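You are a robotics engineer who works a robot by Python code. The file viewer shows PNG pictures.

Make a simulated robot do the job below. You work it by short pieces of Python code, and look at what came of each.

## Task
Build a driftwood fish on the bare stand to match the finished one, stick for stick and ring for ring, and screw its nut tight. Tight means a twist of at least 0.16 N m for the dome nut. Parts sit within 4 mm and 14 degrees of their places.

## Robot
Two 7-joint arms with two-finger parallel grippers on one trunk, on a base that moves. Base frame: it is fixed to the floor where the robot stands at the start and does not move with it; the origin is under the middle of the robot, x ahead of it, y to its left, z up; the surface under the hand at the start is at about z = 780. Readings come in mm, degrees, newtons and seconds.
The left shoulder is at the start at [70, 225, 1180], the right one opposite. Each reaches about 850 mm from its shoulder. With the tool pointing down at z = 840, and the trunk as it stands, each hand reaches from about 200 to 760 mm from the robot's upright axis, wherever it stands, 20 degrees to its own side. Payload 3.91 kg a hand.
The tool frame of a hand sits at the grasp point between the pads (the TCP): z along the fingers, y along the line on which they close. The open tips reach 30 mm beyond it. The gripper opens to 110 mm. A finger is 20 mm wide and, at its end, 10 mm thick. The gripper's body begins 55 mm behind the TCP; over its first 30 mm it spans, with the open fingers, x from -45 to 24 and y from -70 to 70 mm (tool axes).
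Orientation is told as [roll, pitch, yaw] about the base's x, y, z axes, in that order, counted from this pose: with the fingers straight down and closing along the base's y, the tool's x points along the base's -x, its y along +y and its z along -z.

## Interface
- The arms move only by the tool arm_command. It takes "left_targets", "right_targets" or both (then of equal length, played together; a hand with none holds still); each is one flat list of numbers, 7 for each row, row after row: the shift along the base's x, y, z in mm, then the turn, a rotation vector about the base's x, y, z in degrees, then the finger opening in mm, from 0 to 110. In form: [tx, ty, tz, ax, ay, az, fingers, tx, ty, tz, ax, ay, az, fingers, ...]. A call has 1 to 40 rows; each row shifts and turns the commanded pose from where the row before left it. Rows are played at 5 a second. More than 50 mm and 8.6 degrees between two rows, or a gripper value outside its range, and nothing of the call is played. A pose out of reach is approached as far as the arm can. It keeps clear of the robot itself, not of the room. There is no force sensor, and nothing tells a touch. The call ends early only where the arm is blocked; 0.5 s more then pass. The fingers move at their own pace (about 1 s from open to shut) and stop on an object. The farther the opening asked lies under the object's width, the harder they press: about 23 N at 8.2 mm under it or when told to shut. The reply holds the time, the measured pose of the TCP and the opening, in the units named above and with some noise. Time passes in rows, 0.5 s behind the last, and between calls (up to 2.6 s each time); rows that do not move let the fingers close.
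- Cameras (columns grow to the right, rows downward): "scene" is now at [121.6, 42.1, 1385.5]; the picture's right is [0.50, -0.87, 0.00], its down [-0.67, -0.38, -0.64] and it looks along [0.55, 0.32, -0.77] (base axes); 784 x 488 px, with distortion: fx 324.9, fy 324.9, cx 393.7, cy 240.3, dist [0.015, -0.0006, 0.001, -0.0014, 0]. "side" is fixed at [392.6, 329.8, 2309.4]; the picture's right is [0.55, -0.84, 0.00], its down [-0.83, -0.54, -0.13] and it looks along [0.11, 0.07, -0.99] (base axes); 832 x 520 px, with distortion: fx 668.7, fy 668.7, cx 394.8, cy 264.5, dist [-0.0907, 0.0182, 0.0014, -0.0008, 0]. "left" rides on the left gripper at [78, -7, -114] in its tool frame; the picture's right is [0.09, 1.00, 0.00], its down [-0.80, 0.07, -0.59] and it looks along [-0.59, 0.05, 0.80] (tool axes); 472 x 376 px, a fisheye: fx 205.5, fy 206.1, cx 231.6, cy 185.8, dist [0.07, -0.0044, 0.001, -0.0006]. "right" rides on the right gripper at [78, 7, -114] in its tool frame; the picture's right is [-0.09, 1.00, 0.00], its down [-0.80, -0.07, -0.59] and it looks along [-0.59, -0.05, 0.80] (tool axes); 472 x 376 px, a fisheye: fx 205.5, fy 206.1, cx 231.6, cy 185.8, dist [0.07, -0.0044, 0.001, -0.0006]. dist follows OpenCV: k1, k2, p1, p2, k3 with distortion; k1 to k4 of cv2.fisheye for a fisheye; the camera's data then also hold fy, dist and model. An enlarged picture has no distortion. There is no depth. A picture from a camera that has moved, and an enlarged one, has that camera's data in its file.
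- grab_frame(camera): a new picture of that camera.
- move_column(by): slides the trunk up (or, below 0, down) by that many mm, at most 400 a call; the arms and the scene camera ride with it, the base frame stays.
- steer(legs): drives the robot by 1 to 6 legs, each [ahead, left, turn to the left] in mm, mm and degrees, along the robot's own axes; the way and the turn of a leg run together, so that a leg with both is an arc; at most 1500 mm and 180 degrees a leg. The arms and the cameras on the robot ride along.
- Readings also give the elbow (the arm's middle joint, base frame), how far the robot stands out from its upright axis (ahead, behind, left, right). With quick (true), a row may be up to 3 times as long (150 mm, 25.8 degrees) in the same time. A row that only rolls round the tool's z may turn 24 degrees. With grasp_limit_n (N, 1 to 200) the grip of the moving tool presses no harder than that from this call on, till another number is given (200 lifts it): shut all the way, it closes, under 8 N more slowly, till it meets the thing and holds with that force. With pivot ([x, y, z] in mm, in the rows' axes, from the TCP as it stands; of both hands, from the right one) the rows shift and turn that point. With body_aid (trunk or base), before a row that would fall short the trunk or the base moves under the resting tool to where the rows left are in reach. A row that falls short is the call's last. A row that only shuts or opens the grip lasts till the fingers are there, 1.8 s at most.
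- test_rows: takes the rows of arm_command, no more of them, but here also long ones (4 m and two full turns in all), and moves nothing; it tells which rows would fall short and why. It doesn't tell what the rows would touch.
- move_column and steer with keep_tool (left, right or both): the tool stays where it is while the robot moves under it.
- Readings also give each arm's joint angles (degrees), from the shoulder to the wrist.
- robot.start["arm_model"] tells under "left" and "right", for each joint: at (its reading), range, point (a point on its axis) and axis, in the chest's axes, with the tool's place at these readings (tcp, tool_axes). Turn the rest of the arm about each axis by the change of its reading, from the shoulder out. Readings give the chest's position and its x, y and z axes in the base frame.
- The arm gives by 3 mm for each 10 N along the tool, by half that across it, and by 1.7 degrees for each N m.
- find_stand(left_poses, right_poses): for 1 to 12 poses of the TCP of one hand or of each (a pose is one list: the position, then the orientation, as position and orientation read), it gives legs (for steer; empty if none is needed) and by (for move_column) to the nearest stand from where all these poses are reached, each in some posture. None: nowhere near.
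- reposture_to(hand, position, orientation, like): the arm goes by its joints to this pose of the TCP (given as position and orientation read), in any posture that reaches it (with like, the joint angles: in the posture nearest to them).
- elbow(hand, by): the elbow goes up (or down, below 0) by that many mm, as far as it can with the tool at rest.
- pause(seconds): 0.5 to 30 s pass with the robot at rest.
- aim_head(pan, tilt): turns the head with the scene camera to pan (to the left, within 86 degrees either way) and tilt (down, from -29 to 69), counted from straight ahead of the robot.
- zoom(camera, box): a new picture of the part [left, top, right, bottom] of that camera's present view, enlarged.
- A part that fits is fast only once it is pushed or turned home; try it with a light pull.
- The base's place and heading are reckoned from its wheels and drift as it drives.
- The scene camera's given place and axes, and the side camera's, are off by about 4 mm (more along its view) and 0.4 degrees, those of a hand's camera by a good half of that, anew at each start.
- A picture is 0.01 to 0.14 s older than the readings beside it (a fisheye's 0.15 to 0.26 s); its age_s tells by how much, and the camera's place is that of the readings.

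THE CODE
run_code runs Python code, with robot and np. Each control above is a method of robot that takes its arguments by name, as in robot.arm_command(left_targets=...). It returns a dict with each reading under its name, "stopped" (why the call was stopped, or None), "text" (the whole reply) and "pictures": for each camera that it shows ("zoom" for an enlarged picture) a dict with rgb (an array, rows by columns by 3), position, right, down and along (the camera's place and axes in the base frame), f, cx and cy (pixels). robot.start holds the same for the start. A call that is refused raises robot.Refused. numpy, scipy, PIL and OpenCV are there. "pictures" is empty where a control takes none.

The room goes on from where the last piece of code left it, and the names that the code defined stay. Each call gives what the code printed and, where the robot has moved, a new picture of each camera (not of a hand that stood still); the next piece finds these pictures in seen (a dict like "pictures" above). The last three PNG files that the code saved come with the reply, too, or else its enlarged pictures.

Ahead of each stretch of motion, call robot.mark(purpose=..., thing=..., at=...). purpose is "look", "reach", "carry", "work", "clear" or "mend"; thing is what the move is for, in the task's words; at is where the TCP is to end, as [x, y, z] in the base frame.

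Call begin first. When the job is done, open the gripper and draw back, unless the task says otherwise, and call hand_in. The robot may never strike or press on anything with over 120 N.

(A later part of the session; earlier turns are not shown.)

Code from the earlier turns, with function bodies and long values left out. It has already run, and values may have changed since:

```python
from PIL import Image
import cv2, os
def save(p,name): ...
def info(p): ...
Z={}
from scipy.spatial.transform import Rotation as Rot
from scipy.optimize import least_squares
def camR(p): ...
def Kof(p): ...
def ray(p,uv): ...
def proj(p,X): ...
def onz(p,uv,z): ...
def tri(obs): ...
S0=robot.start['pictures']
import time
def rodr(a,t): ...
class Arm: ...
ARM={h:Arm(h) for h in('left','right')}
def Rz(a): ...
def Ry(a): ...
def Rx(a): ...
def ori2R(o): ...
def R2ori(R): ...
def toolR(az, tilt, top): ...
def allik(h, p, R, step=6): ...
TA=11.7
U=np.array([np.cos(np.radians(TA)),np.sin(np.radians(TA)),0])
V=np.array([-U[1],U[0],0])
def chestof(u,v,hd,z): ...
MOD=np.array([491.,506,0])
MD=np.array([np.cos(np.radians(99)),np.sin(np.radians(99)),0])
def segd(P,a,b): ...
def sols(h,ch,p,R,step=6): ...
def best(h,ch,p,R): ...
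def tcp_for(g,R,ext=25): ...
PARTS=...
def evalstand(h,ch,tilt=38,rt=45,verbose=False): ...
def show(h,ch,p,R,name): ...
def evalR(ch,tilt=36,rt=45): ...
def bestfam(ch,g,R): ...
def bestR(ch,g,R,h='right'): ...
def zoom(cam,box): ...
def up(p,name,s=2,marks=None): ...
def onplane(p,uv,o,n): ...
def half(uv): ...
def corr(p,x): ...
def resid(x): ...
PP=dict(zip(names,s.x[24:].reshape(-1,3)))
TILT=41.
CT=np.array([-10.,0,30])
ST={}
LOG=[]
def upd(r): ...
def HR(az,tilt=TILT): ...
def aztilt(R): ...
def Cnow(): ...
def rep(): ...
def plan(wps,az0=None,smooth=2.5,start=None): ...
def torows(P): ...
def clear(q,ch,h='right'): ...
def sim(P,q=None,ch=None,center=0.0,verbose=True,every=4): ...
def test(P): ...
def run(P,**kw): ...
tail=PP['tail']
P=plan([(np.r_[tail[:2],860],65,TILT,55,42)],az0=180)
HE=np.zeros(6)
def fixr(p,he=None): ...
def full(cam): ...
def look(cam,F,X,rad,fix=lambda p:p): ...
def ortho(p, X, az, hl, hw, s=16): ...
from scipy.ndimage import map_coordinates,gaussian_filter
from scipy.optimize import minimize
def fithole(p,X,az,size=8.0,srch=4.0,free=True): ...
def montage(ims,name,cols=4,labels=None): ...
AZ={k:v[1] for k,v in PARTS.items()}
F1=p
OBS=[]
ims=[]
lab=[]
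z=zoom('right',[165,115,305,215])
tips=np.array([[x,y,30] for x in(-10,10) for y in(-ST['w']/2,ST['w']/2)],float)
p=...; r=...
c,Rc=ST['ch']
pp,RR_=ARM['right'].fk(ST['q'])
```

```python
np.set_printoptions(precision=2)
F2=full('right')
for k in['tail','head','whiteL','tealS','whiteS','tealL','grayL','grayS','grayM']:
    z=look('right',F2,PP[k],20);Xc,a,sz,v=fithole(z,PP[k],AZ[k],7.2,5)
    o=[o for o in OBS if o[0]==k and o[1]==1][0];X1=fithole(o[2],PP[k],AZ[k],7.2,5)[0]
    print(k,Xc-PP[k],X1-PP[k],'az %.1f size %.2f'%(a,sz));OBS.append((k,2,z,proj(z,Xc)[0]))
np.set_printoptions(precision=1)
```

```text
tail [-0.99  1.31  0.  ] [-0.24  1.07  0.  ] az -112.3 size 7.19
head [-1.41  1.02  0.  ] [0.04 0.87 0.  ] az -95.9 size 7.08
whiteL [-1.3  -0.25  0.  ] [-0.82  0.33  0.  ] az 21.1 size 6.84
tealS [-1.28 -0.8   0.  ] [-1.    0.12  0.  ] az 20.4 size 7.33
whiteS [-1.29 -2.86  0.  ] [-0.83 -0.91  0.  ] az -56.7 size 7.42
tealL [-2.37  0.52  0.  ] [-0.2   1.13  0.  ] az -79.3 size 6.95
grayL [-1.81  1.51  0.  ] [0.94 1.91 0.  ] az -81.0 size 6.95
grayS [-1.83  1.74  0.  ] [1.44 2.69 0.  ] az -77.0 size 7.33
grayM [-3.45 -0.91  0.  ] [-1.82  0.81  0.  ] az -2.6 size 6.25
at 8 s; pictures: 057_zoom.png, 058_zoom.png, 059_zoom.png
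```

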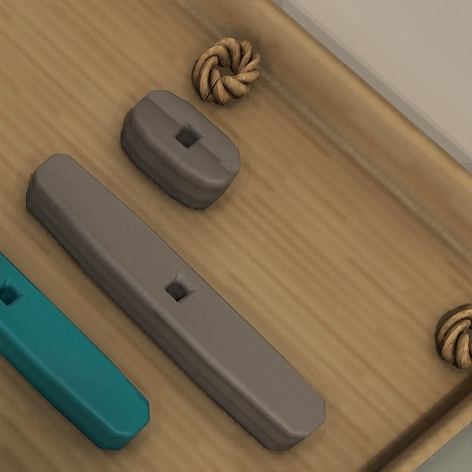

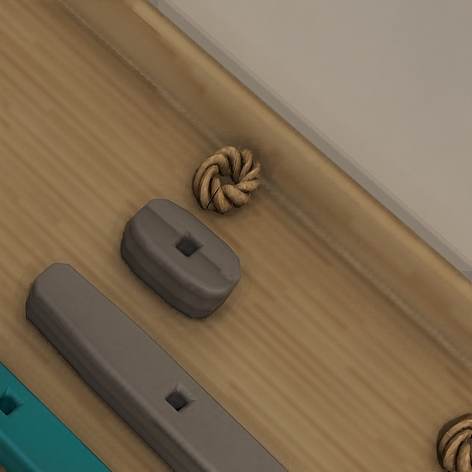

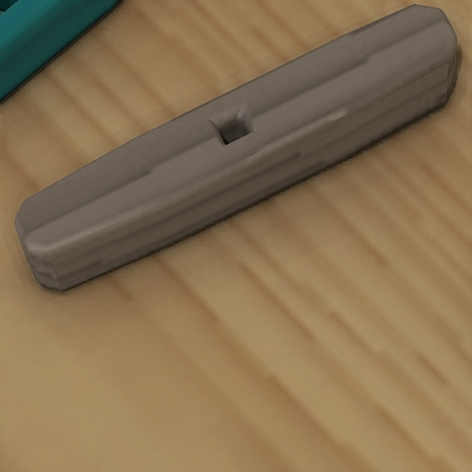

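```python
np.set_printoptions(precision=2)
def camdir(p,uv):return (ray(p,uv)@camR(p).T)[0]
for k in['tail','head','tealS','whiteS','tealL','grayS']:
    a=[o for o in OBS if o[0]==k and o[1]==1][0];b=[o for o in OBS if o[0]==k and o[1]==2][0]
    X1=fithole(a[2],PP[k],AZ[k],7.2,5)[0];d1=camdir(a[2],proj(a[2],X1)[0]);d2=camdir(b[2],b[3])
    print(k,(d2-d1)*np.linalg.norm(PP[k]-F2['position']))
print(camR(F2)@(F2['position']-F1['position']),np.degrees(Rot.from_matrix(camR(F2).T@camR(F1)).as_rotvec()))
print([ (l[0]['t'],l[0]['ch'][0],l[0]['right_elbow']) for l in LOG])
np.set_printoptions(precision=1)
```

```text
tail [ 0.59 -0.76 -0.07]
head [ 0.31 -0.59 -0.31]
tealS [ 0.73 -0.72  0.08]
whiteS [ 0.84 -0.55  0.06]
tealL [ 0.32 -0.28 -0.36]
grayS [ 0.15 -0.12 -0.24]
[-1.08  0.48  1.13] [-0.05  0.11  0.01]
[(1.4, array([   2.7,    2.8, 1180.3]), [216.9, -203.0, 1442.3]), (6.1, array([   3.8,    2. , 1179.4]), [329.1, -376.6, 1184.8]), (6.6, array([   3.9,    2.1, 1179.4]), [330.3, -376.5, 1185.8]), (7.1, array([   3.8,    2.1, 1179.4]), [330.3, -376.5, 1185.8]), (7.6, array([   3.8,    2.1, 1179.4]), [330.3, -376.5, 1185.8])]
at 8 s; pictures: none, as the robot has not moved
```

```python
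np.set_printoptions(precision=3)
Mrot=(camR(S0['right'])@ori2R(robot.start['right_orientation'])+camR(F2)@ST['R'])/2
u_,_,vt=np.linalg.svd(Mrot);Mrot=u_@vt;print(Mrot)
fo=[(Z['r2'],(524,258),(10,-1),110.3),(Z['r2'],(607,510),(-10,-1),110.3),(Z['r3'],(218,274),(10,1),110.3),(Z['r3'],(184,528),(-10,1),110.3),
    (Z['t1'],(212,373),(10,-1),54.8),(Z['t1'],(240,508),(-10,-1),54.8),(Z['t1'],(683,334),(10,1),54.8),(Z['t1'],(678,472),(-10,1),54.8)]
M0=np.array([78.,7,-114])
def toolcam(z,he):
    q=dict(z);q['position']=M0.copy();q['right'],q['down'],q['along']=Mrot;return fixr(q,he)
common=['tail','head','whiteL','tealS','whiteS']
O2=[(k,z,uv) for k,i,z,uv in OBS if i in(0,2) and k in common]
def res2(x):
    he=x[:6];r=list(he[:3]/2.0)+list(he[3:]/0.2)+[x[6]/0.5,x[7]/0.3]
    for z,uv,(xx,sy),w in fo:
        r+=list((proj(toolcam(z,he),[xx*(1+x[7]/10),sy*(w/2+x[6]),30])[0]-half(uv))*180/z['f']/0.25)
    P_=dict(zip(common,x[8:].reshape(-1,3)))
    for k,z,uv in O2:
        r+=list((proj(fixr(z,he),P_[k])[0]-uv)*np.linalg.norm(P_[k]-z['position'])/z['f']/0.4)
    zs=np.array([P_[k][2] for k in common[2:]]);r+=list((zs-zs.mean())/0.3)
    return np.array(r)
s=least_squares(res2,np.r_[np.zeros(8),np.concatenate([PP[k] for k in common])]);print(s.cost,s.x[:8]);print(np.sqrt(np.diag(np.linalg.inv(s.jac.T@s.jac)))[:11]);print(s.x[8:].reshape(-1,3));print(s.fun.round(1))
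np.set_printoptions(precision=1)
```

```text
[[-0.087  0.996  0.   ]
 [-0.801 -0.07  -0.595]
 [-0.592 -0.052  0.804]]
9.050242205922975 [-0.149  1.783 -0.199  0.251 -0.141 -0.05   1.053 -0.244]
[0.367 0.255 0.764 0.083 0.113 0.09  0.207 0.095 0.461 0.482 1.717]
[[604.145 -11.679 818.788]
 [686.097   4.354 828.325]
 [571.24  121.464 797.864]
 [518.32  179.441 797.986]
 [556.712 293.174 797.694]]
[-0.1  0.9 -0.1  1.3 -0.7 -0.3  2.1 -0.8  0.1 -0.  -0.3 -0.6  0.1 -0.1  0.3 -1.3 -0.  -0.4  0.6  0.3 -1.   0.2  0.2  2.1 -0.  -0.   0.1  0.1  0.1  0.   0.3
 -0.4 -0.4  0.1 -0.  -0.  -0.   0.1  0.1  0.1  0.5  0.1 -0.4 -0.3  0.1  0.5 -0.5]
at 8 s; pictures: none, as the robot has not moved
```

```python
HE=s.x[:6].copy();FR=[None]
def sense():
    F=full('right');FR[0]=F
    R=camR(F).T@Mrot;ST['R']=R;ST['p']=F['position']-R@M0
    return F
def run(P,settle=3,**kw):
    rows=torows(P)
    for i in range(settle):rows+=[0,0,0,0,0,0,rows[-1]]
    n=len(rows)//7;k=-(-n//40);per=-(-n//k)*7
    for i in range(0,len(rows),per):
        r=upd(robot.arm_command(right_targets=rows[i:i+per],**kw))
        if r['stopped']:print(r['text']);break
    ST['wc']=rows[-1];pr=ST['p'].copy();sense();rep()
    print('   off target',ST['p']-P[-1][0],'reading-cam',pr-ST['p'])
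    return r
def grip(w,n=None,extra=1):
    kw={} if n is None else dict(grasp_limit_n=n)
    r=upd(robot.arm_command(right_targets=[0,0,0,0,0,0,w]*(1+extra),**kw));ST['wc']=w;sense();rep();return r
def rlook(X,rad):return fixr(look('right',FR[0],X,rad,fixr))
def grid(im,hl,hw,s,step=5):
    v=im.copy()
    for a in np.arange(-(hl//step)*step,hl+.1,step):
        for b in np.arange(-(hw//step)*step,hw+.1,step):
            cv2.circle(v,(int(round((b+hw)*s-.5)),int(round((a+hl)*s-.5))),2 if (a==0 or b==0) else 1,(255,0,0) if (a==0 or b==0) else (255,255,0),-1)
    return v
def bright(im):return np.clip(im*min(3,215/np.percentile(im,99)),0,255).astype(np.uint8)
sense();rep()
ZF=785.
tailc=np.array([604.1,-11.7,818.6]);z=rlook(tailc,55)
montage([grid(bright(ortho(z,tailc,65,55,30,8)),55,30,8),grid(bright(ortho(z,np.r_[tailc[:2],ZF+4],65,55,30,8)),55,30,8)],'a.png')
```

```text
t 7.6 C [602.9 -14.9 860. ] az 64.9 tilt 40.6 roll 0.0 w 54.8 q [  93   34 -112   87  -30   10  -96] E [ 330 -376 1186] chz 1179.4 stop None
at 8 s; pictures: a.png
```

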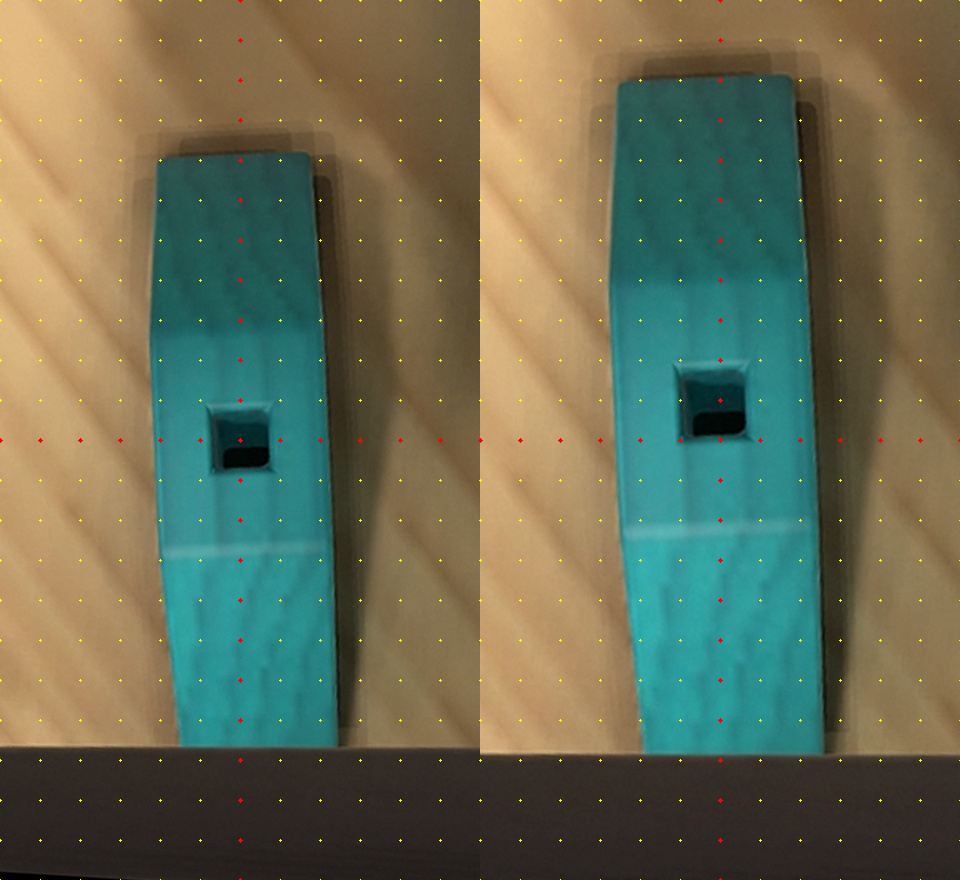

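```python
P=plan([(np.r_[tailc[:2],835],67.3,TILT,46,25),(np.r_[tailc[:2],797],67.3,TILT,42,18)],smooth=2)
run(P,settle=1)
grip(0,10,extra=2)
z=rlook(tailc,40);Xc,a,sz,v=fithole(z,tailc,67.3,7.2,4);print(Xc,a,sz)
up(z,'a.png',2)
def intool(X):return ST['R'].T@(np.array(X)-ST['p'])
def inworld(x):return ST['p']+ST['R']@x
print(intool(Xc))
```

```text
t 10.1 C [606.4 -10.3 798.5] az 67.2 tilt 41.4 roll 0.3 w 42.1 q [  86   30 -114   80  -24   11 -102] E [ 341 -363 1152] chz 1179.4 stop None
   off target [2.1 1.3 1.5] reading-cam [-0.1 -0.2  0.2]
t 12.1 C [604.8  -9.5 797.7] az 67.3 tilt 41.1 roll 0.0 w 21.9 q [  86   30 -114   80  -24   12 -102] E [ 339 -358 1154] chz 1179.4 stop None
[604.7 -11.3 818.6] 68.39579982582549 7.196010841396441
[ 2.5  0.5 13.2]
at 12 s; pictures: scene, right, side, a.png
```

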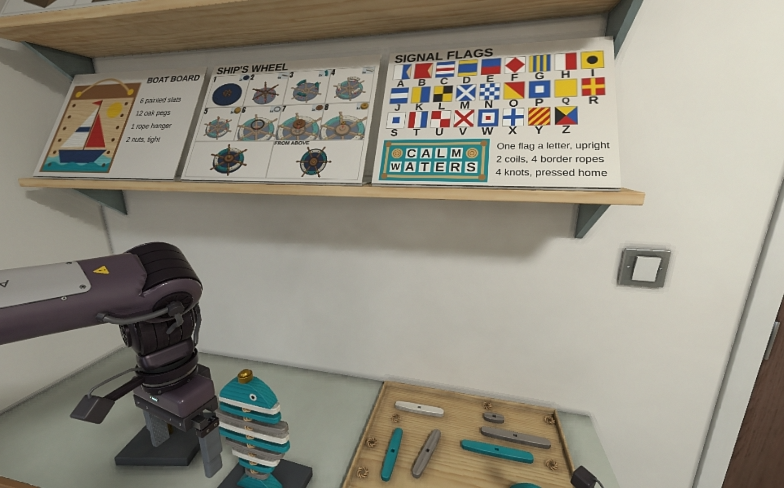

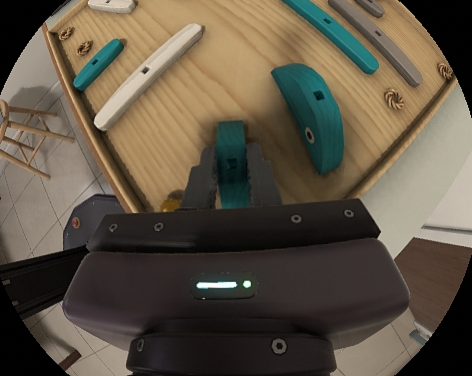

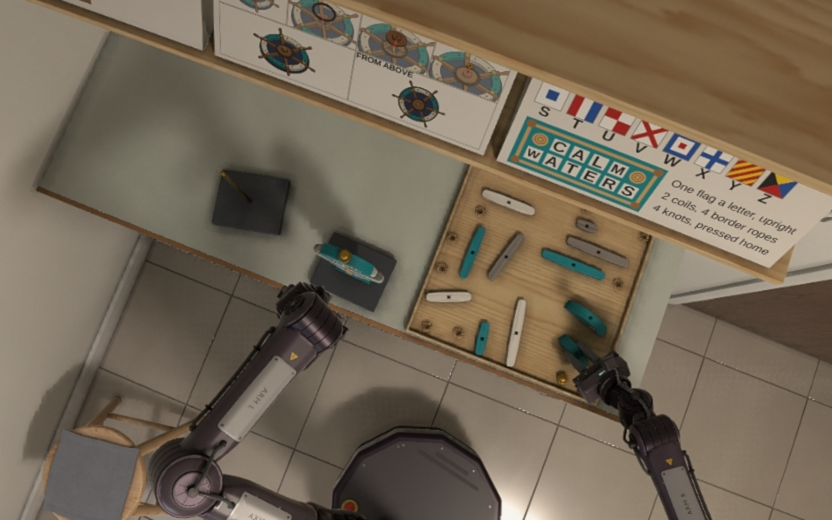

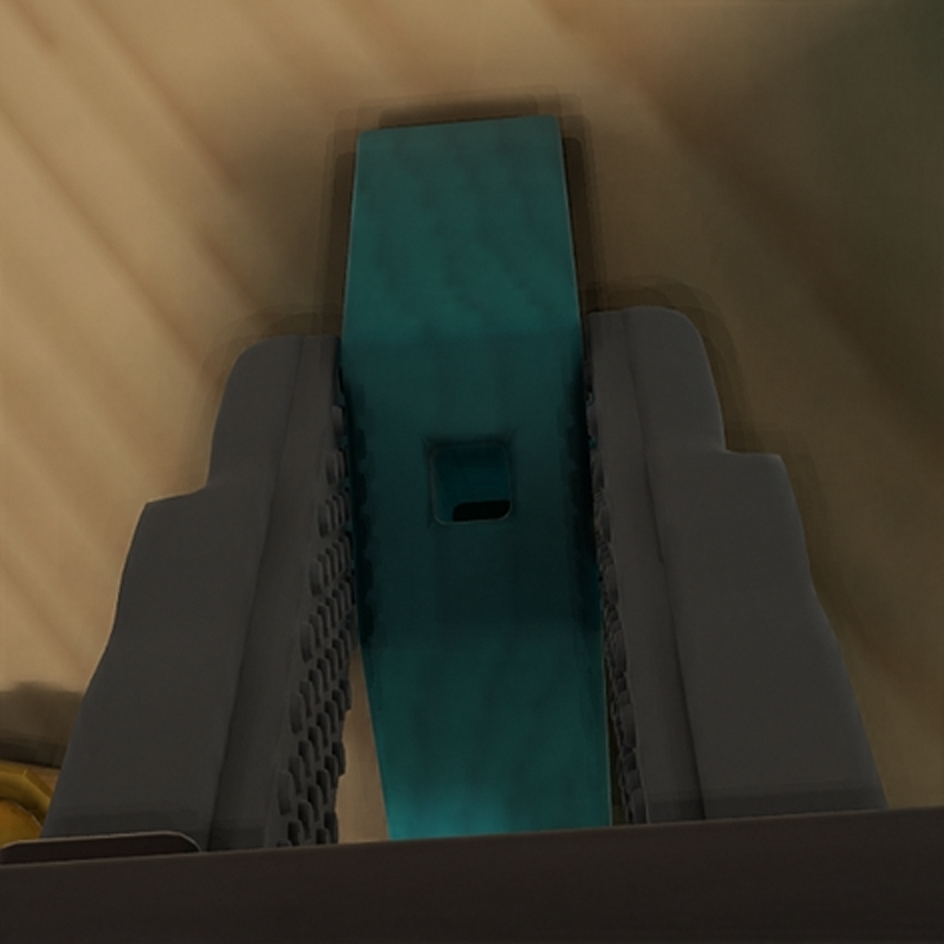

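```python
HELD=dict(top=intool(Xc),up=ST['R'].T@[0,0,1.],h=33.6)
ROD=np.array([496.5,797.5,0])
def planfrom(start,wps):return plan(wps,start=start,smooth=2.5)
OVER=lambda z=1110:np.r_[610*U[:2]+400*V[:2],z]
def simq(P,q,ch):
    c,Rc=ch;rng=ARM['right'].rng;mm=[]
    for (p,R,w) in P:
        q,e,eo=ARM['right'].ik(Rc.T@(p-c),Rc.T@R,q,it=12)
        m,s_,E=clear(q,ch);mm.append((m,s_,np.minimum(q-rng[:,0],rng[:,1]-q).min(),-e))
    return q,np.array(mm).min(0)
SEQ=[('grayS',-77,114,837),('ring4',25,40,850),('tealS',21,114,858),('ring3',20,40,870),('whiteS',123,114,878),('ring2',102,40,891),('grayM',-2,114,899),('ring1',102,40,911),('tealL',-79,114,919),('ring0',40,40,932),('whiteL',22,114,940),('ring5',0,40,952),('grayL',-80,114,960),('ring7',12,40,973),('tealM',12,114,981),('ring6',-30,40,993),('whiteM',-77,114,1001)]
PP['ring7']=np.array([908,131,789.])
def cyc(ch,verbose=False):
    r=sols('right',ch,ROD+[0,0,1085]-HR(114)@CT,HR(114));i=np.argmin(np.abs(r['q'][:,2]+115)+np.abs(r['q'][:,1]-25));q=r['q'][i]
    q,m=simq(planfrom((ROD+[0,0,1085],114,TILT,0),[(ROD+[0,0,814],114,TILT,0,45)]),q,ch);out=[('tail',m,q)];last=(814,114)
    for k,az,azr,zp in SEQ:
        g=np.r_[PP[k][:2],786]
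        P=planfrom((ROD+[0,0,last[0]],last[1],TILT,0),[(ROD+[0,0,1050],last[1],TILT,0,48),(OVER(),(last[1]*2+az)/3,TILT,0,48),(g+[0,0,70],az,TILT,0,48),(g,az,TILT,0,48)])
        q,m1=simq(P[::2]+[P[-1]],q,ch);qg=q
        P=planfrom((g,az,TILT,0),[(g+[0,0,70],az,TILT,0,48),(OVER(),(azr*2+az)/3,TILT,0,48),(ROD+[0,0,1085],azr,TILT,0,48),(ROD+[0,0,zp],azr,TILT,0,48)])
        q,m2=simq(P[::2]+[P[-1]],q,ch);last=(zp,azr);out.append((k,np.minimum(m1,m2),q))
        if verbose:print('   %-7s'%k,m1.round().astype(int),qg.round().astype(int),m2.round().astype(int),q.round().astype(int))
    return out
t0=time.time()
for cand in[(185,380,28,1290),(185,400,35,1290),(185,350,30,1330)]:
    print(cand);o=cyc(chestof(*cand),True);print('   tail',o[0][1].round(),o[0][2].round(),time.time()-t0)
```

```text
(185, 380, 28, 1290)
   grayS   [ 31  45   0 -36] [  55   32 -147    3  -57   25   31] [  33  -21    0 -291] [  68   24  -99   74  -30    5 -118]
   ring4   [  9  59   0 -42] [  95  147 -147  126  -17  -13 -122] [ 27  84   0 -76] [  88   -7 -129   79  -50  -36   -3]
   tealS   [  13   76    0 -159] [ -49  -19   55  117  -45  -17 -166] [  9  29   0 -84] [  46   20  -58   72  -55  -13 -142]
   ring3   [  2  45   0 -42] [ -62  -23   25  127  -20  -20 -172] [ -33  187    0 -121] [  30    9  -66   86   22  -73 -135]
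   whiteS  [ -1 156   0 -68] [ -66  101   -1   95   -7   39 -155] [  -3   49    0 -128] [-66 147  41 109 -12   4 -88]
   ring2   [   8   54    0 -128] [ -30   58    9   89  -58   13 -171] [ 24  51   0 -21] [  84    2 -113   83  -59  -43  -12]
   grayM   [ 15  67   0 -28] [  79   87 -142  106    7  -44  -56] [ 38  53   0 -24] [  99   16 -138   84   -3   12  -85]
   ring1   [17 53  0  0] [  85   74 -146   81    1   36 -129] [ 32  48   0 -49] [  86    3 -111   85  -62  -43  -10]
   tealL   [ 28  76   0 -26] [  80   56 -144   61  -60   -8   45] [ 43  47   0 -37] [  68   28  -84   83  -45    0 -118]
   ring0   [24 57  1  0] [  48   81 -101   91    4   -9  -89] [ 26  71   0 -24] [  96   -1 -119   88  -61  -34   -1]
   whiteL  [ 32  69   0 -62] [ -26  -12   80  104  -68  -27 -171] [ 19  23   0 -24] [  52   23  -55   81  -63  -15 -131]
   ring5   [ 30  48   0 -14] [ -27   35   53   63  -37  -17 -141] [ 37 103   0 -42] [ 104   -5 -124   91  -58  -27    6]
   grayL   [ 28  86   0 -27] [  69   49 -142   35  -56    5   35] [ 52  34   0 -38] [  67   29  -76   85  -53   -3 -118]
   ring7   [ 33  50   0 -22] [ 170  139 -147   60  -33  -19 -143] [ 40  97   0 -27] [ 105   -2 -120   92  -62  -27    4]
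   tealM   [  0  89   0 -26] [  61   83 -127  111   16  -44  -72] [ 19  45   0 -14] [  94   28 -111   91  -30   10  -97]
   ring6   [ 47  48   0 -23] [  12   50   16   29  -14  -28 -122] [  2 178   0 -45] [  35    8  -54   99  -10  -90 -116]
   whiteM  [  2 177   0 -64] [ 26  31 -20  53   6 -92 -69] [ -7 148   0 -37] [  28  -23   10   82  -84  -76 -168]
   tail [31. 41. 24. -0.] [  78.   18. -123.   72.  -12.   11. -103.] 1.0436992645263672
(185, 400, 35, 1290)
   grayS   [  43   28    0 -147] [-66 107  10  59 -63  -4  28] [  12   37    0 -148] [  38   33  -54   81  -51  -12 -141]
   ring4   [ 12  52   0 -76] [ -58  -21   50  118  -39  -11 -165] [ -32  185    0 -127] [  25   19  -64   94   27  -72 -135]
   tealS   [ -15   61    0 -122] [  25   82 -146  108   78  -29  -92] [ 24  34   0 -89] [-66 147  32 107  -6   3 -86]
   ring3   [ 19  34   0 -97] [ -66  -23   28  125  -17  -15 -168] [ -30  111    0 -125] [  18   10  -56   93   51  -69 -168]
   whiteS  [-17 155   0 -91] [ -66   84    7   86  -28   44 -172] [ -3  34   0 -73] [-66 147  29 107  -1   4 -86]
   ring2   [  8  34   0 -72] [ -51   57   24   90  -53   20 -172] [ 29  36   0 -39] [  89   11 -119   94  -61  -44    0]
   grayM   [ 23  48   0 -52] [ 125  147 -147  107  -17  -35 -105] [ 39  29   0 -32] [ 102   29 -142   95   -2    7  -88]
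   ring1   [ 17  29   0 -27] [ 152  136 -147   84  -75   -2 -172] [ 37  33   0 -41] [  90   12 -116   96  -64  -43    0]
   tealL   [ -8  48   0 -73] [ -3  67 -16  59 -67 -51   7] [ 39  36   0 -60] [  41   34  -46   91  -62  -16 -131]
   ring0   [27 50  0 -6] [ -30   32   33   89  -40  -18 -144] [ 26  65   0 -45] [ 101    7 -124   99  -62  -35    9]
   whiteL  [  49   62    0 -478] [ 170   46 -147  144  -84   23    3] [  26   29    0 -479] [ 108   31 -141   99   -6    9  -86]
   ring5   [ 39  29   0 -27] [ 121  128 -147   60  -14    6 -101] [ 52  77   0 -58] [ 107    5 -127  102  -60  -30   13]
   grayL   [ 12  66   0 -84] [ 21  65 -37  35 -57 -43  -9] [  66   28    0 -112] [  49   38  -52   95  -63  -12 -123]
   ring7   [ 39  46   0 -18] [ 164  130 -147   48  -34   -8 -135] [ 58  76   0 -49] [ 109    6 -125  103  -63  -29   13]
   tealM   [  3  43   0 -84] [ -23  -16   53  111  -26  -41 -172] [ 19  35   0 -24] [-66 147  40 103  -9  10 -84]
   ring6   [ 53  35   0 -76] [   7   54   30   17  -15  -21 -130] [  44   37    0 -141] [-66 147  55 119 -44 -29 -11]
   whiteM  [ 32  20   0 -78] [-66 147 -13  89 -29  10  78] [ 37  21   0 -78] [-66 145  45 103 -14  11 -85]
   tail [43. 27. 22. -0.] [  80.   31. -125.   83.   -9.    7. -103.] 2.1529459953308105
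(185, 350, 30, 1330)
   grayS   [ 28  40   0 -24] [  51   29 -147    2  -54   26   37] [  40  -32    0 -274] [  61  -10  -57    2  -59    7 -172]
   ring4   [  40  -32    0 -806] [ 101  147 -147  123  -26  -14 -119] [  36  111    0 -421] [ 170  147 -147  137  -84   -7  -79]
   tealS   [  44  103    0 -444] [  99  147 -147  118  -20  -11 -118] [  34  105    0 -465] [ 170  147 -147  131  -77  -41 -172]
   ring3   [  -3  105    0 -465] [ 103  147 -147  131  -33  -23 -108] [  31  109    0 -440] [ 170  147 -147  138  -84   -9  -77]
   whiteS  [  -1   97    0 -438] [  77   78 -147   90   -5   36 -155] [-3 39  0  0] [  81   17 -123   72  -14   11  -99]
   ring2   [ 8 39  0  0] [  76   75 -147   90   10   25 -130] [ 22  36   0 -13] [  77    0 -112   73  -53  -46  -20]
   grayM   [ 23  63   0 -12] [  74   75 -147  101    9  -48  -43] [ 28  47   0 -89] [  91   13 -136   76   -3   12  -86]
   ring1   [17 47  0  0] [  74   67 -144   76   13   33 -121] [ 32  40   0 -20] [  79    1 -110   76  -56  -46  -18]
   tealL   [28 60  0 -7] [  72   51 -142   55  -57   -5   50] [ 34  42   0 -28] [  64   24  -84   74  -42   -1 -123]
   ring0   [24 53  3  0] [ 38  75 -95  85   8 -12 -89] [ 26  72   0 -11] [  91   -5 -122   79  -56  -34   -3]
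   whiteL  [  21   54    0 -108] [ -38  -12   62  102  -49  -17 -170] [ 15  21   0 -42] [  47   17  -50   73  -61  -19 -140]
   ring5   [ 51  51   0 -81] [ -22   28   56   61  -34  -19 -151] [ 28 157   0 -31] [ 50   9 -69  83 -47 -74 -64]
   grayL   [ 31 162   0 -51] [ 10  39   4  45   9 -73 -84] [-21 114   0 -32] [  29  -14    5   70  -78  -66 -172]
   ring7   [-21 122   0 -34] [  -1   39   29   48  -30  -18 -150] [ 36  67   0 -15] [  98   -6 -123   83  -59  -29    2]
   tealM   [  0  72   0 -13] [  71   70 -146  104   19  -49  -59] [ 19  45   0 -11] [ 101   17 -133   85   -9   13  -83]
   ring6   [ 41  48   0 -44] [ 170  139 -147   51  -13  -29 -122] [  93  107    0 -440] [ 170  147 -147  144  -78  -54 -155]
   whiteM  [ 111   88    0 -467] [ 170  147 -147   98  -30  -87  -68] [  68   99    0 -366] [ 170  147 -147  134  -84  -27 -172]
   tail [28. 37. 22. -0.] [  73.   11. -125.   60.   -8.   14. -101.] 3.33388614654541
at 12 s; pictures: none, as the robot has not moved
```

```python
A_=ARM['right'];RNG=A_.rng
def step_ik(p,Rt,q,it=6):
    for k in range(it):
        pp,RR_,pts,axs=A_.fk(q,True)
        e=np.r_[(p-pp)/300,Rot.from_matrix(Rt@RR_.T).as_rotvec()]
        if np.linalg.norm(e)<3e-4:break
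        J=np.r_[np.cross(axs,pp-pts).T/300,axs.T];free=np.ones(7);fixed=np.zeros(7)
        for _ in range(3):
            Jf=J*free;dq=Jf.T@np.linalg.solve(Jf@Jf.T+2e-4*np.eye(6),e-J@fixed)+fixed
            qn=q+np.degrees(dq);bad=((qn<RNG[:,0]+1)|(qn>RNG[:,1]-1))&(free>0)
            if not bad.any():break
            fixed[bad]=np.radians(np.clip(qn,RNG[:,0]+1,RNG[:,1]-1)-q)[bad];free[bad]=0
        n=np.abs(dq).max()
        if n>0.25:dq*=0.25/n
        q=np.clip(q+np.degrees(dq),RNG[:,0],RNG[:,1])
    return q,np.linalg.norm(A_.fk(q)[0]-p)
def simq(P,q,ch,trace=False):
    c,Rc=ch;mm=[];qs=[]
    for i,(p,R,w) in enumerate(P):
        q0=q
        if i:
            pm=(p+P[i-1][0])/2;Rm=Rot.from_rotvec(Rot.from_matrix(R@P[i-1][1].T).as_rotvec()/2).as_matrix()@P[i-1][1]
            q,e=step_ik(Rc.T@(pm-c),Rc.T@Rm,q,2)
        q,e=step_ik(Rc.T@(p-c),Rc.T@R,q,6 if i else 20)
        m,s_,E=clear(q,ch);mm.append((m,s_,np.minimum(q-RNG[:,0],RNG[:,1]-q).min(),-e,-np.abs(q-q0).max() if i else 0));qs.append(q)
        if trace and(i%3==0 or i==len(P)-1):print('    ',i,(p+R@CT).round().astype(int),q.round().astype(int),'E',E.round().astype(int),np.round(mm[-1]).astype(int))
    return q,np.array(mm).min(0)
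# check against the two real moves
q0=np.array([93.2,33.8,-111.5,87.1,-29.8,10.0,-96.5])
print(simq(planfrom(([602.9,-14.9,860],64.9,40.6,0),[([604.8,-9.5,797.7],67.3,41.1,0,20)]),q0,ST['ch']),ST['q'])
PICKS=[('grayS',[-77]),('tealS',[21,201]),('whiteS',[123]),('grayM',[-2,178]),('tealL',[-79,101]),('whiteL',[22,202]),('grayL',[-80,100]),('tealM',[12,192]),('whiteM',[-77,103]),('ring0',[60,102]),('ring1',[102]),('ring2',[102]),('ring3',[20,102,192]),('ring4',[60,102,150]),('ring5',[12,50]),('ring6',[-30,12]),('ring7',[12,50])]
def survey(cand,j3=-112,hubaz=90):
    ch=chestof(*cand);print(cand)
    top=ROD+[0,0,1085]
    r=sols('right',ch,top-HR(114)@CT,HR(114),3);i=np.argmin(np.abs(r['q'][:,2]-j3)+np.abs(r['q'][:,1]-25)*.3);qt=r['q'][i]
    f=lambda n,q,m:print('   %-11s'%n,q.round().astype(int),m.round().astype(int))
    f('down',*simq(planfrom((top,114,TILT,0),[(ROD+[0,0,814],114,TILT,0,45)]),qt,ch))
    qh,m=simq(planfrom((top,114,TILT,0),[(OVER(),hubaz,TILT,0,45)]),qt,ch);f('hub',qh,m)
    for a in(35,75):f('ringdown%d'%a,*simq(planfrom((OVER(),hubaz,TILT,0),[(top,a,TILT,0,45),(ROD+[0,0,850],a,TILT,0,45)]),qh,ch))
    for k,azs in PICKS:
        g=np.r_[PP[k][:2],786]
        for az in azs:
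            via=np.r_[(g[:2]+OVER()[:2])/2*[1,0]+[0,min(g[1],300)*0.6+0.4*300],1040]
            f(k+' %d'%az,*simq(planfrom((OVER(),hubaz,TILT,0),[(via,(az+hubaz)/2,TILT,0,45),(g+[0,0,70],az,TILT,0,45),(g,az,TILT,0,45)]),qh,ch))
survey((185,370,28,1280));survey((185,330,35,1250))
```

```text
(array([  86. ,   29.1, -114. ,   78.6,  -23.8,   12. , -101.8]), array([417.2, 333.1,  33. ,  -0. ,  -2.1])) [  86.    30.  -113.5   79.6  -24.1   11.5 -102.2]
(185, 370, 28, 1280)
   down        [  79   17 -122   71  -14   11 -103] [29 41 25  0 -5]
   hub         [ 123   90 -107  143  -58    9  -80] [ 30  41   1  -3 -10]
   ringdown35  [  83   -6 -119   74  -58  -40   -4] [ 31  49   1  -3 -28]
   ringdown75  [  82   17 -119   88  -22  -28  -65] [ 24  49   1  -3 -11]
   grayS -77   [  61   35 -143   12  -59   17   30] [ 25  90   1 -25 -27]
   tealS 21    [ -13   89  -93  118   64  -27 -102] [ 30 122   1 -55 -88]
   tealS 201   [ -65  146  -34  102   28   49 -171] [  22   56    1 -118  -56]
   whiteS 123  [  88   89 -141   96  -27   35 -166] [ 26 122   1  -5 -37]
   grayM -2    [  84   88 -146  109    5  -46  -56] [ 30 122   1 -20 -38]
   grayM 178   [ -65  139  -23   81   13   60 -171] [ 28  23   1 -88 -71]
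   tealL -79   [  82   57 -143   63  -62  -10   45] [ 31 111   1 -36 -30]
   tealL 101   [ -65   98    2   57   -7   66 -127] [ 30  72   1 -78 -61]
   whiteL 22   [  49  100 -146  110   49  -15  -93] [ 20 122   1 -50 -57]
   whiteL 202  [ -65  146  -46   93   43   55 -171] [  24   50    1 -123  -58]
   grayL -80   [  72   51 -140   39  -58    2   35] [ 31 105   1 -27 -33]
   grayL 100   [  37   65 -100   14   -1  104 -133] [  30   55    1 -145  -59]
   tealM 12    [ 132  146 -146  118  -36  -36 -108] [ 31 116   1 -72 -44]
   tealM 192   [ -65  146  -17   85   13   60 -171] [ 25  20   1 -87 -65]
   whiteM -77  [-65 146   5  88 -48   8  69] [  31   37    1 -103 -100]
   whiteM 103  [  60   58 -121   32    0   67 -127] [ 30  50   1  -3 -20]
   ring0 60    [  87   77 -146   85   10    9  -95] [ 30 115   1  -4 -28]
   ring0 102   [  75   66 -135   59    2   50 -124] [ 29  67   1  -3 -20]
   ring1 102   [  88   75 -145   84   -3   35 -130] [ 27 102   1  -3 -31]
   ring2 102   [  90   86 -146   97   -9   27 -140] [ 27 122   1  -5 -37]
   ring3 20    [  92  146 -146  140  -15  -26 -113] [ 28 122   1 -94 -41]
   ring3 102   [ 108  132 -146  117  -49   11 -171] [ 24 116   1 -30 -44]
   ring3 192   [  94   44 -146  111  -47   20 -171] [ -37   68    0 -120  -52]
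   ring4 60    [   6   95 -104  115   45    0 -121] [ 18 122   1 -30 -87]
   ring4 102   [  88  113 -145  105  -24   28 -165] [ 24 117   1 -18 -44]
   ring4 150   [ -65  118  -17   99    0   43 -171] [ 23 102   1 -18 -44]
   ring5 12    [ 144  136 -134   61  -40   -2 -137] [ 31 116   1 -18 -44]
   ring5 50    [ 167  114 -146   14  -73   19 -169] [ 30 122   1 -52 -40]
   ring6 -30   [ 169  136 -146   57  -18  -36 -118] [ 31 122   1 -42 -39]
   ring6 12    [ 169  126 -146   40  -39   -5 -144] [ 31 122   1 -41 -36]
   ring7 12    [ 169  139 -146   64  -35  -22 -141] [ 31 122   1 -24 -30]
   ring7 50    [  35   59 -100   11   24   51  -75] [ 31  85   1  -3 -36]
(185, 330, 35, 1250)
   down        [  85   21 -125   76  -12    9  -95] [36 38 22  0 -5]
   hub         [ 36  86  -9 143 -69  10 -71] [ 33  40   1  -9 -68]
   ringdown35  [  89   -5 -120   74  -63  -34    3] [ 32  38   1  -6 -28]
   ringdown75  [ 61  27 -84  90 -35 -39 -85] [-14  93   1  -6 -19]
   grayS -77   [-65 114 -14  73 -34  10  61] [  32   44    1 -147  -29]
   tealS 21    [ -65  -22   45  128  -33  -15 -158] [  32  110    0 -226  -60]
   tealS 201   [ -65  146  -32  103   20   50 -171] [   6   36    1 -194  -72]
   whiteS 123  [ -65   72   27  102  -49   25 -171] [ 27 113   1 -18 -28]
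   grayM -2    [ -41   11   28  117   -1  -50 -138] [ 32 111   1 -38 -28]
   grayM 178   [ -65  134  -23   79   12   64 -171] [  28   43    1 -146  -96]
   tealL -79   [-65 123  -4  83 -56   0  58] [ 32  61   1 -55 -35]
   tealL 101   [   9   82  -71   40   -8   74 -146] [ 32 110   1 -49 -69]
   whiteL 22   [ -44  -18   71  118  -57  -18 -157] [ 32 109   1 -50 -32]
   whiteL 202  [ -65  146  -45   95   36   57 -171] [  27   36    1 -256  -79]
   grayL -80   [-65 117  -1  72 -57   2  47] [ 32  71   1 -62 -26]
   grayL 100   [  20   70  -79    8    6  103 -125] [ 32 101   1 -79 -65]
   tealM 12    [ -36   -2   27  121   -5  -47 -159] [ 32 112   1 -39 -29]
   tealM 192   [ -65  146  -20   86   13   61 -171] [  25   35    1 -126  -79]
   whiteM -77  [-65 146   2  87 -50  13  74] [ 32  35   1 -74 -32]
   whiteM 103  [ -65  110    5   67    1   56 -114] [ 32  53   1 -55 -28]
   ring0 60    [ -36   56   20   93  -37   -3 -132] [ 32 113   1  -9 -26]
   ring0 102   [ -65  106    2   76   11   46 -116] [ 31  71   1 -25 -27]
   ring1 102   [ -57   91    9   93  -14   30 -135] [ 31 106   1  -9 -27]
   ring2 102   [ -53   61   25  103  -48   14 -158] [ 29 113   1 -15 -28]
   ring3 20    [ -65  -22   17  133   -9  -27 -171] [ 32 111   1 -89 -43]
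   ring3 102   [ -65   34   35  120  -59    2 -171] [ 27 112   1 -35 -28]
   ring3 192   [ -65  146   -9  113   -2   37 -171] [ -6  35   1 -66 -78]
   ring4 60    [ -59   -8   53  122  -63   -8 -171] [ 31 111   1 -50 -31]
   ring4 102   [ -65   35   44  113  -67    8 -171] [ 29 112   1 -37 -30]
   ring4 150   [ -45  115  -34  108   -3   40 -171] [ 26  91   1 -73 -67]
   ring5 12    [ -44   33   61   74  -44   -9 -136] [ 32 109   1 -24 -31]
   ring5 50    [ -40   62   37   32  -61   35 -168] [ 32 109   1 -29 -30]
   ring6 -30   [-22  58  24  55 -25 -33 -88] [ 32 109   1 -21 -30]
   ring6 12    [ -22   62   27   37  -36    7 -127] [ 32 109   1 -14 -29]
   ring7 12    [ -31   54   29   71  -30  -15 -113] [ 32 110   1 -12 -27]
   ring7 50    [ -16   73   -7   45  -31   33 -129] [ 32  87   1  -8 -27]
at 12 s; pictures: none, as the robot has not moved
```

```python
Ks=[np.array([[0,-a[2],a[1]],[a[2],0,-a[0]],[-a[1],a[0],0]]) for a in A_.A];K2=[k@k for k in Ks]
def bfk(q):
    N=len(q);R=np.tile(np.eye(3),(N,1,1));t=np.zeros((N,3));pts=np.empty((N,7,3));axs=np.empty((N,7,3));th=np.radians(q-A_.q0)
    for i in range(7):
        pts[:,i]=R@A_.P[i]+t;axs[:,i]=R@A_.A[i]
        r=np.eye(3)+np.sin(th[:,i])[:,None,None]*Ks[i]+(1-np.cos(th[:,i]))[:,None,None]*K2[i]
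        R=R@r;t=pts[:,i]-R@A_.P[i]
    return R@A_.tcp+t,R@A_.R,pts,axs
def bHR(az,ti):
    a=np.radians(az);t=np.radians(ti);d=np.stack([np.cos(a),np.sin(a),0*a],-1);k=np.array([0,0,1.])
    x=d*np.cos(t)[...,None]+k*np.sin(t)[...,None];z=d*np.sin(t)[...,None]-k*np.cos(t)[...,None]
    return np.stack([x,np.cross(z,x),z],-1)
assert np.allclose(bHR(np.array(30.),np.array(41.)),HR(30))
def bstep(q,p,Rt):
    pp,RR_,pts,axs=bfk(q);D=Rt@RR_.transpose(0,2,1)
    e=np.c_[(p-pp)/300,(D[:,2,1]-D[:,1,2])/2,(D[:,0,2]-D[:,2,0])/2,(D[:,1,0]-D[:,0,1])/2]
    J=np.concatenate([np.cross(axs,pp[:,None]-pts)/300,axs],2).transpose(0,2,1)
    dq=(J.transpose(0,2,1)@np.linalg.solve(J@J.transpose(0,2,1)+2e-4*np.eye(6),e[...,None]))[...,0]
    dq*=np.minimum(1,0.3/(np.abs(dq).max(1)+1e-9))[:,None]
    return q+np.degrees(dq),np.linalg.norm(e,axis=1)
ENV=dict(MOD=MOD.copy(),MD=MD.copy(),ROD=ROD.copy(),U=U.copy(),du=0.)
def boxd(X,c,d,hl,hw,ztop):
    r=X-c;a=np.abs(r[...,0]*d[0]+r[...,1]*d[1])-hl;b=np.abs(-r[...,0]*d[1]+r[...,1]*d[0])-hw;z=X[...,2]-ztop
    return np.sqrt(np.maximum(a,0)**2+np.maximum(b,0)**2+np.maximum(z,0)**2)+np.minimum(np.maximum(np.maximum(a,b),z),0)
HSP=np.array([[0,0,-135,48],[0,-62,-92,33],[0,62,-92,33],[0,0,-92,36],[-32,0,-90,22],[0,-52,-62,22],[0,52,-62,22],[0,-25,-25,17],[0,25,-25,17],[0,-23,18,14],[0,23,18,14],[89,7,-127,24]],float)
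def bclear(q,ch,hl):
    c,Rc=ch;p,R,pts,_=bfk(q);loc=np.stack([pts[:,3],(pts[:,3]+pts[:,4])/2,pts[:,4],pts[:,5],p],1)
    p=p@Rc.T+c;R=Rc@R;W=pts@Rc.T+c
    arm=[W[:,1]+(W[:,3]-W[:,1])*f for f in(.4,.7,1)]+[W[:,3]+(W[:,4]-W[:,3])*f for f in(.2,.4,.6,.8,1)]+[W[:,5]];ra=[55,55,58,48,46,46,48,52,54]
    hs=HSP if not hl else np.r_[HSP,[[-6+f*hl*np.cos(np.radians(TILT)),0,25+f*hl*np.sin(np.radians(TILT)),15] for f in(-.9,-.45,0,.45,.9)]]
    X=np.concatenate([np.stack(arm,1),p[:,None]+hs[:,:3]@R.transpose(0,2,1)],1);rad=np.r_[ra,hs[:,3]]
    m=np.min([boxd(X,ENV['MOD'],ENV['MD'],a,b,z) for a,b,z in[(80,12,972),(67,12,1012),(45,12,1040),(14,14,1066)]],0)-rad
    u=X@ENV['U']-ENV['du'];sh=np.hypot(np.maximum(746-u,0),np.maximum(1355-X[...,2],0))-rad;sh=np.minimum(sh,968-u-rad)
    rd=boxd(X,ENV['ROD'],ENV['MD'],3,3,1059)-rad
    low=(X[...,2]-rad)
    own=np.hypot(loc[...,0]-40,loc[...,1]).min(1)
    return m.min(1),sh.min(1),rd.min(1),low.min(1),own
def curve(S,E,a,n):
    s_=np.linspace(0,1,n);B=np.sin(np.pi*np.outer(s_,np.arange(1,a.shape[-2]+1)))
    return S+(E-S)*s_[:,None]+B@a
def costlen(X,v=45):
    d=np.diff(X,axis=-2);return np.maximum(np.linalg.norm(d[...,:3],axis=-1)/v,np.hypot(d[...,3],d[...,4])/7.8)
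def bsim(X,q0,ch,hl=0):
    c,Rc=ch;N,n,_=X.shape;R=bHR(X[...,3],X[...,4]);p=(X[...,:3]-R@CT-c)@Rc;R=Rc.T@R
    q=np.tile(q0,(N,1));Q=np.empty((N,n,7));err=np.empty((N,n))
    for k in range(3):q,e=bstep(q,p[:,0],R[:,0])
    for i in range(n):
        q,e=bstep(q,p[:,i],R[:,i]);q,e=bstep(q,p[:,i],R[:,i]);Q[:,i]=q;err[:,i]=e
    cl=[x.reshape(N,n) for x in bclear(Q.reshape(-1,7),ch,hl)]
    return Q,err,cl
def line(S,E,n):return S+(E-S)*np.linspace(0,1,n)[:,None]
def optrip(q0,ch,S,E,pre=None,post=None,hl=0,qgoal=None,gens=22,N=90,seed=0,n=26,a0=None,minlow=822,rodcl=18,verbose=True):
    """S,E: [x,y,z,az,tilt] of the finger corner; pre: start of a straight piece before S; post: end of one after E"""
    S=np.array(S,float);E=np.array(E,float);rs=np.random.RandomState(seed)
    head=line(np.array(pre,float),S,6)[:-1] if pre is not None else np.zeros((0,5));tl=line(E,np.array(post,float),8)[1:] if post is not None else np.zeros((0,5))
    i0=len(head);i1=i0+n
    def ev(a):
        Xc=curve(S,E,a,n);X=np.concatenate([np.tile(head,(len(a),1,1)),Xc,np.tile(tl,(len(a),1,1))],1)
        Q,err,(m,sh,rd,low,own)=bsim(X,q0,ch,hl)
        mg=np.minimum(Q-RNG[:,0],RNG[:,1]-Q);mg[...,3]=np.minimum(mg[...,3],np.where(Q[...,3]<70,Q[...,3]-8,99));mg=mg.min(2)
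        pen=lambda x:(np.maximum(x,0)**2).max(1)+(np.maximum(x,0)**2).mean(1)
        L=costlen(Xc);dq=np.abs(np.diff(Q[:,i0:i1],axis=1)).max(2)
        cost=L.sum(1)+0.3*np.linalg.norm(np.diff(Xc[...,:3],axis=1),axis=-1).sum(1)/45+0.03*dq.sum(1)+0.3*pen(dq/np.maximum(L,0.3)-9)
        cost+=0.08*pen(18-mg)+0.02*pen(55-m[:,i0:i1])+0.01*pen(50-m)+0.02*pen(40-sh)+0.1*pen(rodcl-rd[:,i0+1:i1-1])+0.1*pen(minlow-low[:,i0+1:i1-1])+0.01*pen(220-own)+0.01*pen(Xc[...,4]-50)+0.003*(np.abs(Xc[...,4]-line(S,E,n)[:,4])**2).max(1)+3e3*pen(err-0.02)
        if qgoal is not None:cost+=0.006*((Q[:,i1-1]-qgoal)**2).sum(1)
        return cost,(Q,err,m,sh,rd,low,own,mg,L,X)
    sc_=np.array([60,60,60,25,7.])*np.array([1,.5,.3])[:,None];mu=np.zeros((3,5)) if a0 is None else a0.copy();Cv=np.eye(15);bestc=1e18
    for g in range(gens):
        zz=rs.multivariate_normal(np.zeros(15),Cv,N);zz[0]=0;a=mu+zz.reshape(N,3,5)*sc_
        c_,_=ev(a);o=np.argsort(c_)[:N//6];w=np.log(len(o)+.5)-np.log(np.arange(1,len(o)+1));w/=w.sum()
        if c_[o[0]]<bestc:bestc=c_[o[0]];ab=a[o[0]].copy()
        Cv=0.62*Cv+0.3*(zz[o].T*w)@zz[o];mu=mu+(w@zz[o]).reshape(3,5)*sc_
    c_,(Q,err,m,sh,rd,low,own,mg,L,X)=ev(ab[None])
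    o=dict(a=ab,S=S,E=E,pre=pre,post=post,Q=Q[0],X=X[0],cost=c_[0],qE=Q[0,i1-1],qend=Q[0,-1])
    o['txt']='cost %.0f rows %.0f margin %d model %d/%d shelf %d rod %d low %d own %d err %.3f q %s'%(c_[0],L.sum(),mg.min(),m[0,i0:i1].min(),m.min(),sh.min(),rd[0,i0+1:i1-1].min(),low[0,i0+1:i1-1].min(),own.min(),err.max(),Q[0,-1].round().astype(int))
    if verbose:print(o['txt'])
    return o
def qtop(ch,az=114,j3=-108):
    r=sols('right',ch,ENV['ROD']+[0,0,1085]-HR(az)@CT,HR(az),3);i=np.argmin(np.abs(r['q'][:,2]-j3)+np.abs(r['q'][:,1]-25)*.3);return r['q'][i]
ch=chestof(185,370,28,1280);qt=qtop(ch);print(qt)
t0=time.time()
for k,az in[('grayS',-77),('tealS',21),('tealS',201),('ring3',20),('ring3',192),('whiteS',123)]:
    g=PP[k][:2];print(k,az,end=' ');o=optrip(qt,ch,[*ROD[:2],1085,114,TILT],[*g,850,az,TILT],post=[*g,786,az,TILT],hl=40)
print(time.time()-t0)
```

```text
[ 108.5   27.8 -109.7   93.2  -35.4   18.4  -87. ]
grayS -77 cost 96 rows 25 margin 4 model 92/92 shelf -1 rod 19 low 824 own 433 err 0.019 q [  61   36 -138   12  -61   12   26]
tealS 21 cost 118 rows 17 margin -12 model 56/56 shelf 38 rod 18 low 859 own 383 err 0.018 q [ 100  157 -159  122    3  -10 -137]
tealS 201 cost 453 rows 19 margin -46 model 56/56 shelf 37 rod 17 low 839 own 433 err 0.037 q [ 103   45 -184   95  -28   40 -216]
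ring3 20 cost 102 rows 23 margin -5 model 46/46 shelf 41 rod 49 low 822 own 208 err 0.024 q [  26   67 -129  123   84  -48 -124]
ring3 192 cost 258 rows 17 margin -26 model 23/23 shelf 38 rod 16 low 843 own 372 err 0.024 q [ 101   44 -167  100  -31   37 -197]
whiteS 123 cost 47 rows 19 margin 4 model 56/56 shelf 38 rod 18 low 847 own 433 err 0.012 q [  55   89 -108   96  -29   35 -167]
6.5077009201049805
at 12 s; pictures: none, as the robot has not moved
```

```python
HARD=[('grayS',-77),('tealS',21),('whiteL',22),('whiteS',123),('grayM',-2),('tealM',12),('grayL',-80),('tealL',-79),('whiteM',103),('whiteM',-77),('ring3',20),('ring3',80),('ring4',70),('ring6',-25),('ring7',12)]
def survey(cand):
    ch=chestof(*cand);qt=qtop(ch)
    Q,err,cl=bsim(line(np.r_[ROD[:2],1085,114,TILT],np.r_[ROD[:2],814,114,TILT],12)[None],qt,ch);s_='%s down %d (J4 %d) |'%(cand,cl[0].min(),Q[0,-1,3])
    for k,az in HARD:
        g=PP[k][:2];o=optrip(qt,ch,[*ROD[:2],1085,114,TILT],[*g,850,az,TILT],post=[*g,786,az,TILT],hl=40,gens=14,N=60,verbose=False)
        s_+=' %4d'%min(o['cost'],9999)
    print(s_)
print(HARD);t0=time.time()
for c3 in[(185,370,28),(185,410,18),(185,360,15),(140,400,25)]:
    for z in(1210,1300,1390):survey(c3+(z,))
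print(time.time()-t0)
```

```text
[('grayS', -77), ('tealS', 21), ('whiteL', 22), ('whiteS', 123), ('grayM', -2), ('tealM', 12), ('grayL', -80), ('tealL', -79), ('whiteM', 103), ('whiteM', -77), ('ring3', 20), ('ring3', 80), ('ring4', 70), ('ring6', -25), ('ring7', 12)]
(185, 370, 28, 1210) down 27 (J4 81) |   88   82   40   47   26   27   46   65   49   97  246   45   37   46   66
(185, 370, 28, 1300) down 27 (J4 67) |  126  129   82   45   24   22   35   37   49  103   88   90   69   44   64
(185, 370, 28, 1390) down 21 (J4 45) |  163   30   30   26   25   23   73   36   99   66   38   26   27   91   80
(185, 410, 18, 1210) down 15 (J4 77) |  125   49   34   63   25   24   39   49   54   86  186   33   28   44   65
(185, 410, 18, 1300) down 15 (J4 63) |  128   32   67   46   22   20   56   37   81   56   36   37   64   69   63
(185, 410, 18, 1390) down 16 (J4 38) |  282   27   27   27   22   21  152   36  242  119   28   24   24  190   91
(185, 360, 15, 1210) down 1 (J4 63) |   89   67   36   29   23   22   46   55   54   87  101   43   33   43   63
(185, 360, 15, 1300) down 0 (J4 46) |  137   32   88   28   22   21   37   42   66   63   67   38   95   56   63
(185, 360, 15, 1390) down 2 (J4 17) |  204   26   26   24   22   20  101   35  179  120   25   24   23  116  100
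(140, 400, 25, 1210) down 5 (J4 74) |  120   43   35   70   24   22   59   47   66   68  158   28   28   52   64
(140, 400, 25, 1300) down 9 (J4 59) |  178   93   62   48   22   20   94   35  118  139   37   81   55   98   64
(140, 400, 25, 1390) down 14 (J4 33) |  359   26   27   24   22   20  277   64  336  170   25   24   28  314  105
90.34634947776794
at 12 s; pictures: none, as the robot has not moved
```

```python
robot.mark(purpose='carry',thing='tail of the fish to the bare stand',at=[497,790,845])
C0=Cnow()
P=plan([(C0+[0,0,55],67.3,TILT,0,25),([530,72,1035],74.3,TILT,0,42)])
sim(P,verbose=False);test(P)
run(P,settle=0)
r=upd(robot.move_column(by=80));sense();rep()
z=rlook(inworld(HELD['top']),30);Xc,a,sz,v=fithole(z,inworld(HELD['top']),74.3,7.2,3);print(intool(Xc),HELD['top'],a,sz);montage([v],'a.png')
```

```text
rows 10 min model 327 shelf 260 margin 33 maxerr 0.0
  test: every row is in reach
t 14.5 C [ 531.4   71.3 1036.1] az 74.4 tilt 41.1 roll 0.1 w 21.9 q [ 110   30 -100   98  -45   17  -84] E [ 326 -359 1268] chz 1179.1 stop None
   off target [ 1.3 -0.8  1.1] reading-cam [-1.1 -1.   0.3]
t 16.0 C [ 531.7   71.9 1113.6] az 74.4 tilt 41.1 roll 0.0 w 21.9 q [ 110   30 -100   99  -44   17  -84] E [ 324 -358 1351] chz 1258.7 stop None
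[ 3.5  0.5 14.1] [ 2.5  0.5 13.2] 75.5116180649918 6.65453103573696
at 16 s; pictures: scene, right, left, side, a.png
```

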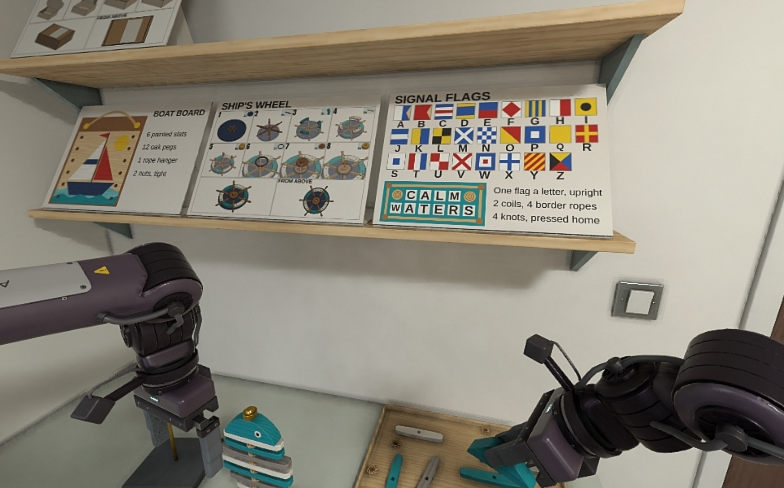

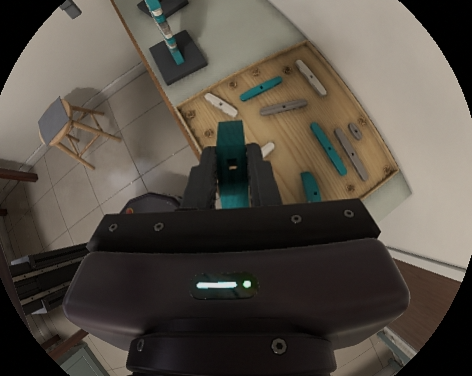

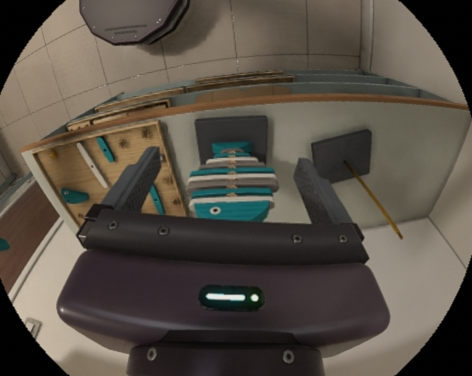

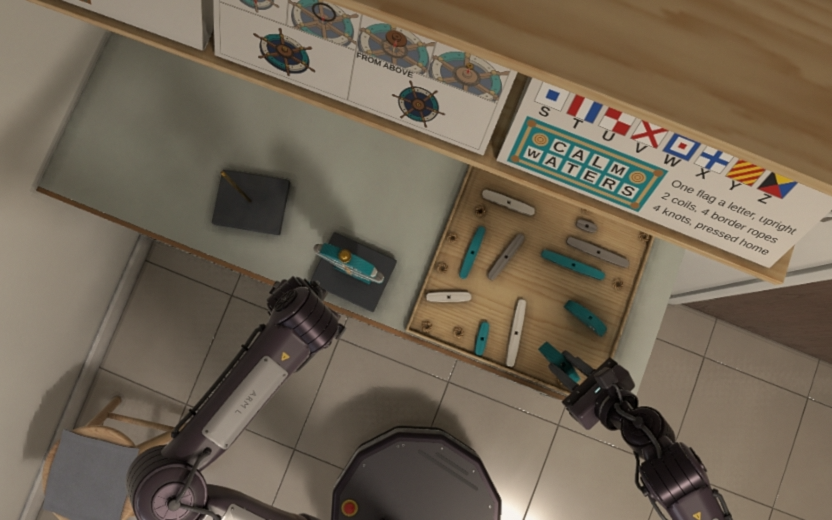

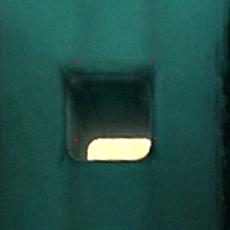

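```python
tc=720*U+0*V+[0,0,789]
z=fixr(zoom('right',[160,30,410,215]));Z['trayhi']=z
zs=[rlook(np.r_[PP[k][:2],789],45) for k in['ring%d'%i for i in range(8)]]
ims=[grid(bright(ortho(z_,np.r_[PP['ring%d'%i][:2],789],TA,40,40,4.5)),40,40,4.5,10) for i,z_ in enumerate(zs)]
montage(ims,'a.png',4,['ring%d'%i for i in range(8)])
ZL=look('left',full('left'),[490,506,950],150);up(ZL,'b.png',2)
```

```text
at 16 s; pictures: a.png, b.png
```

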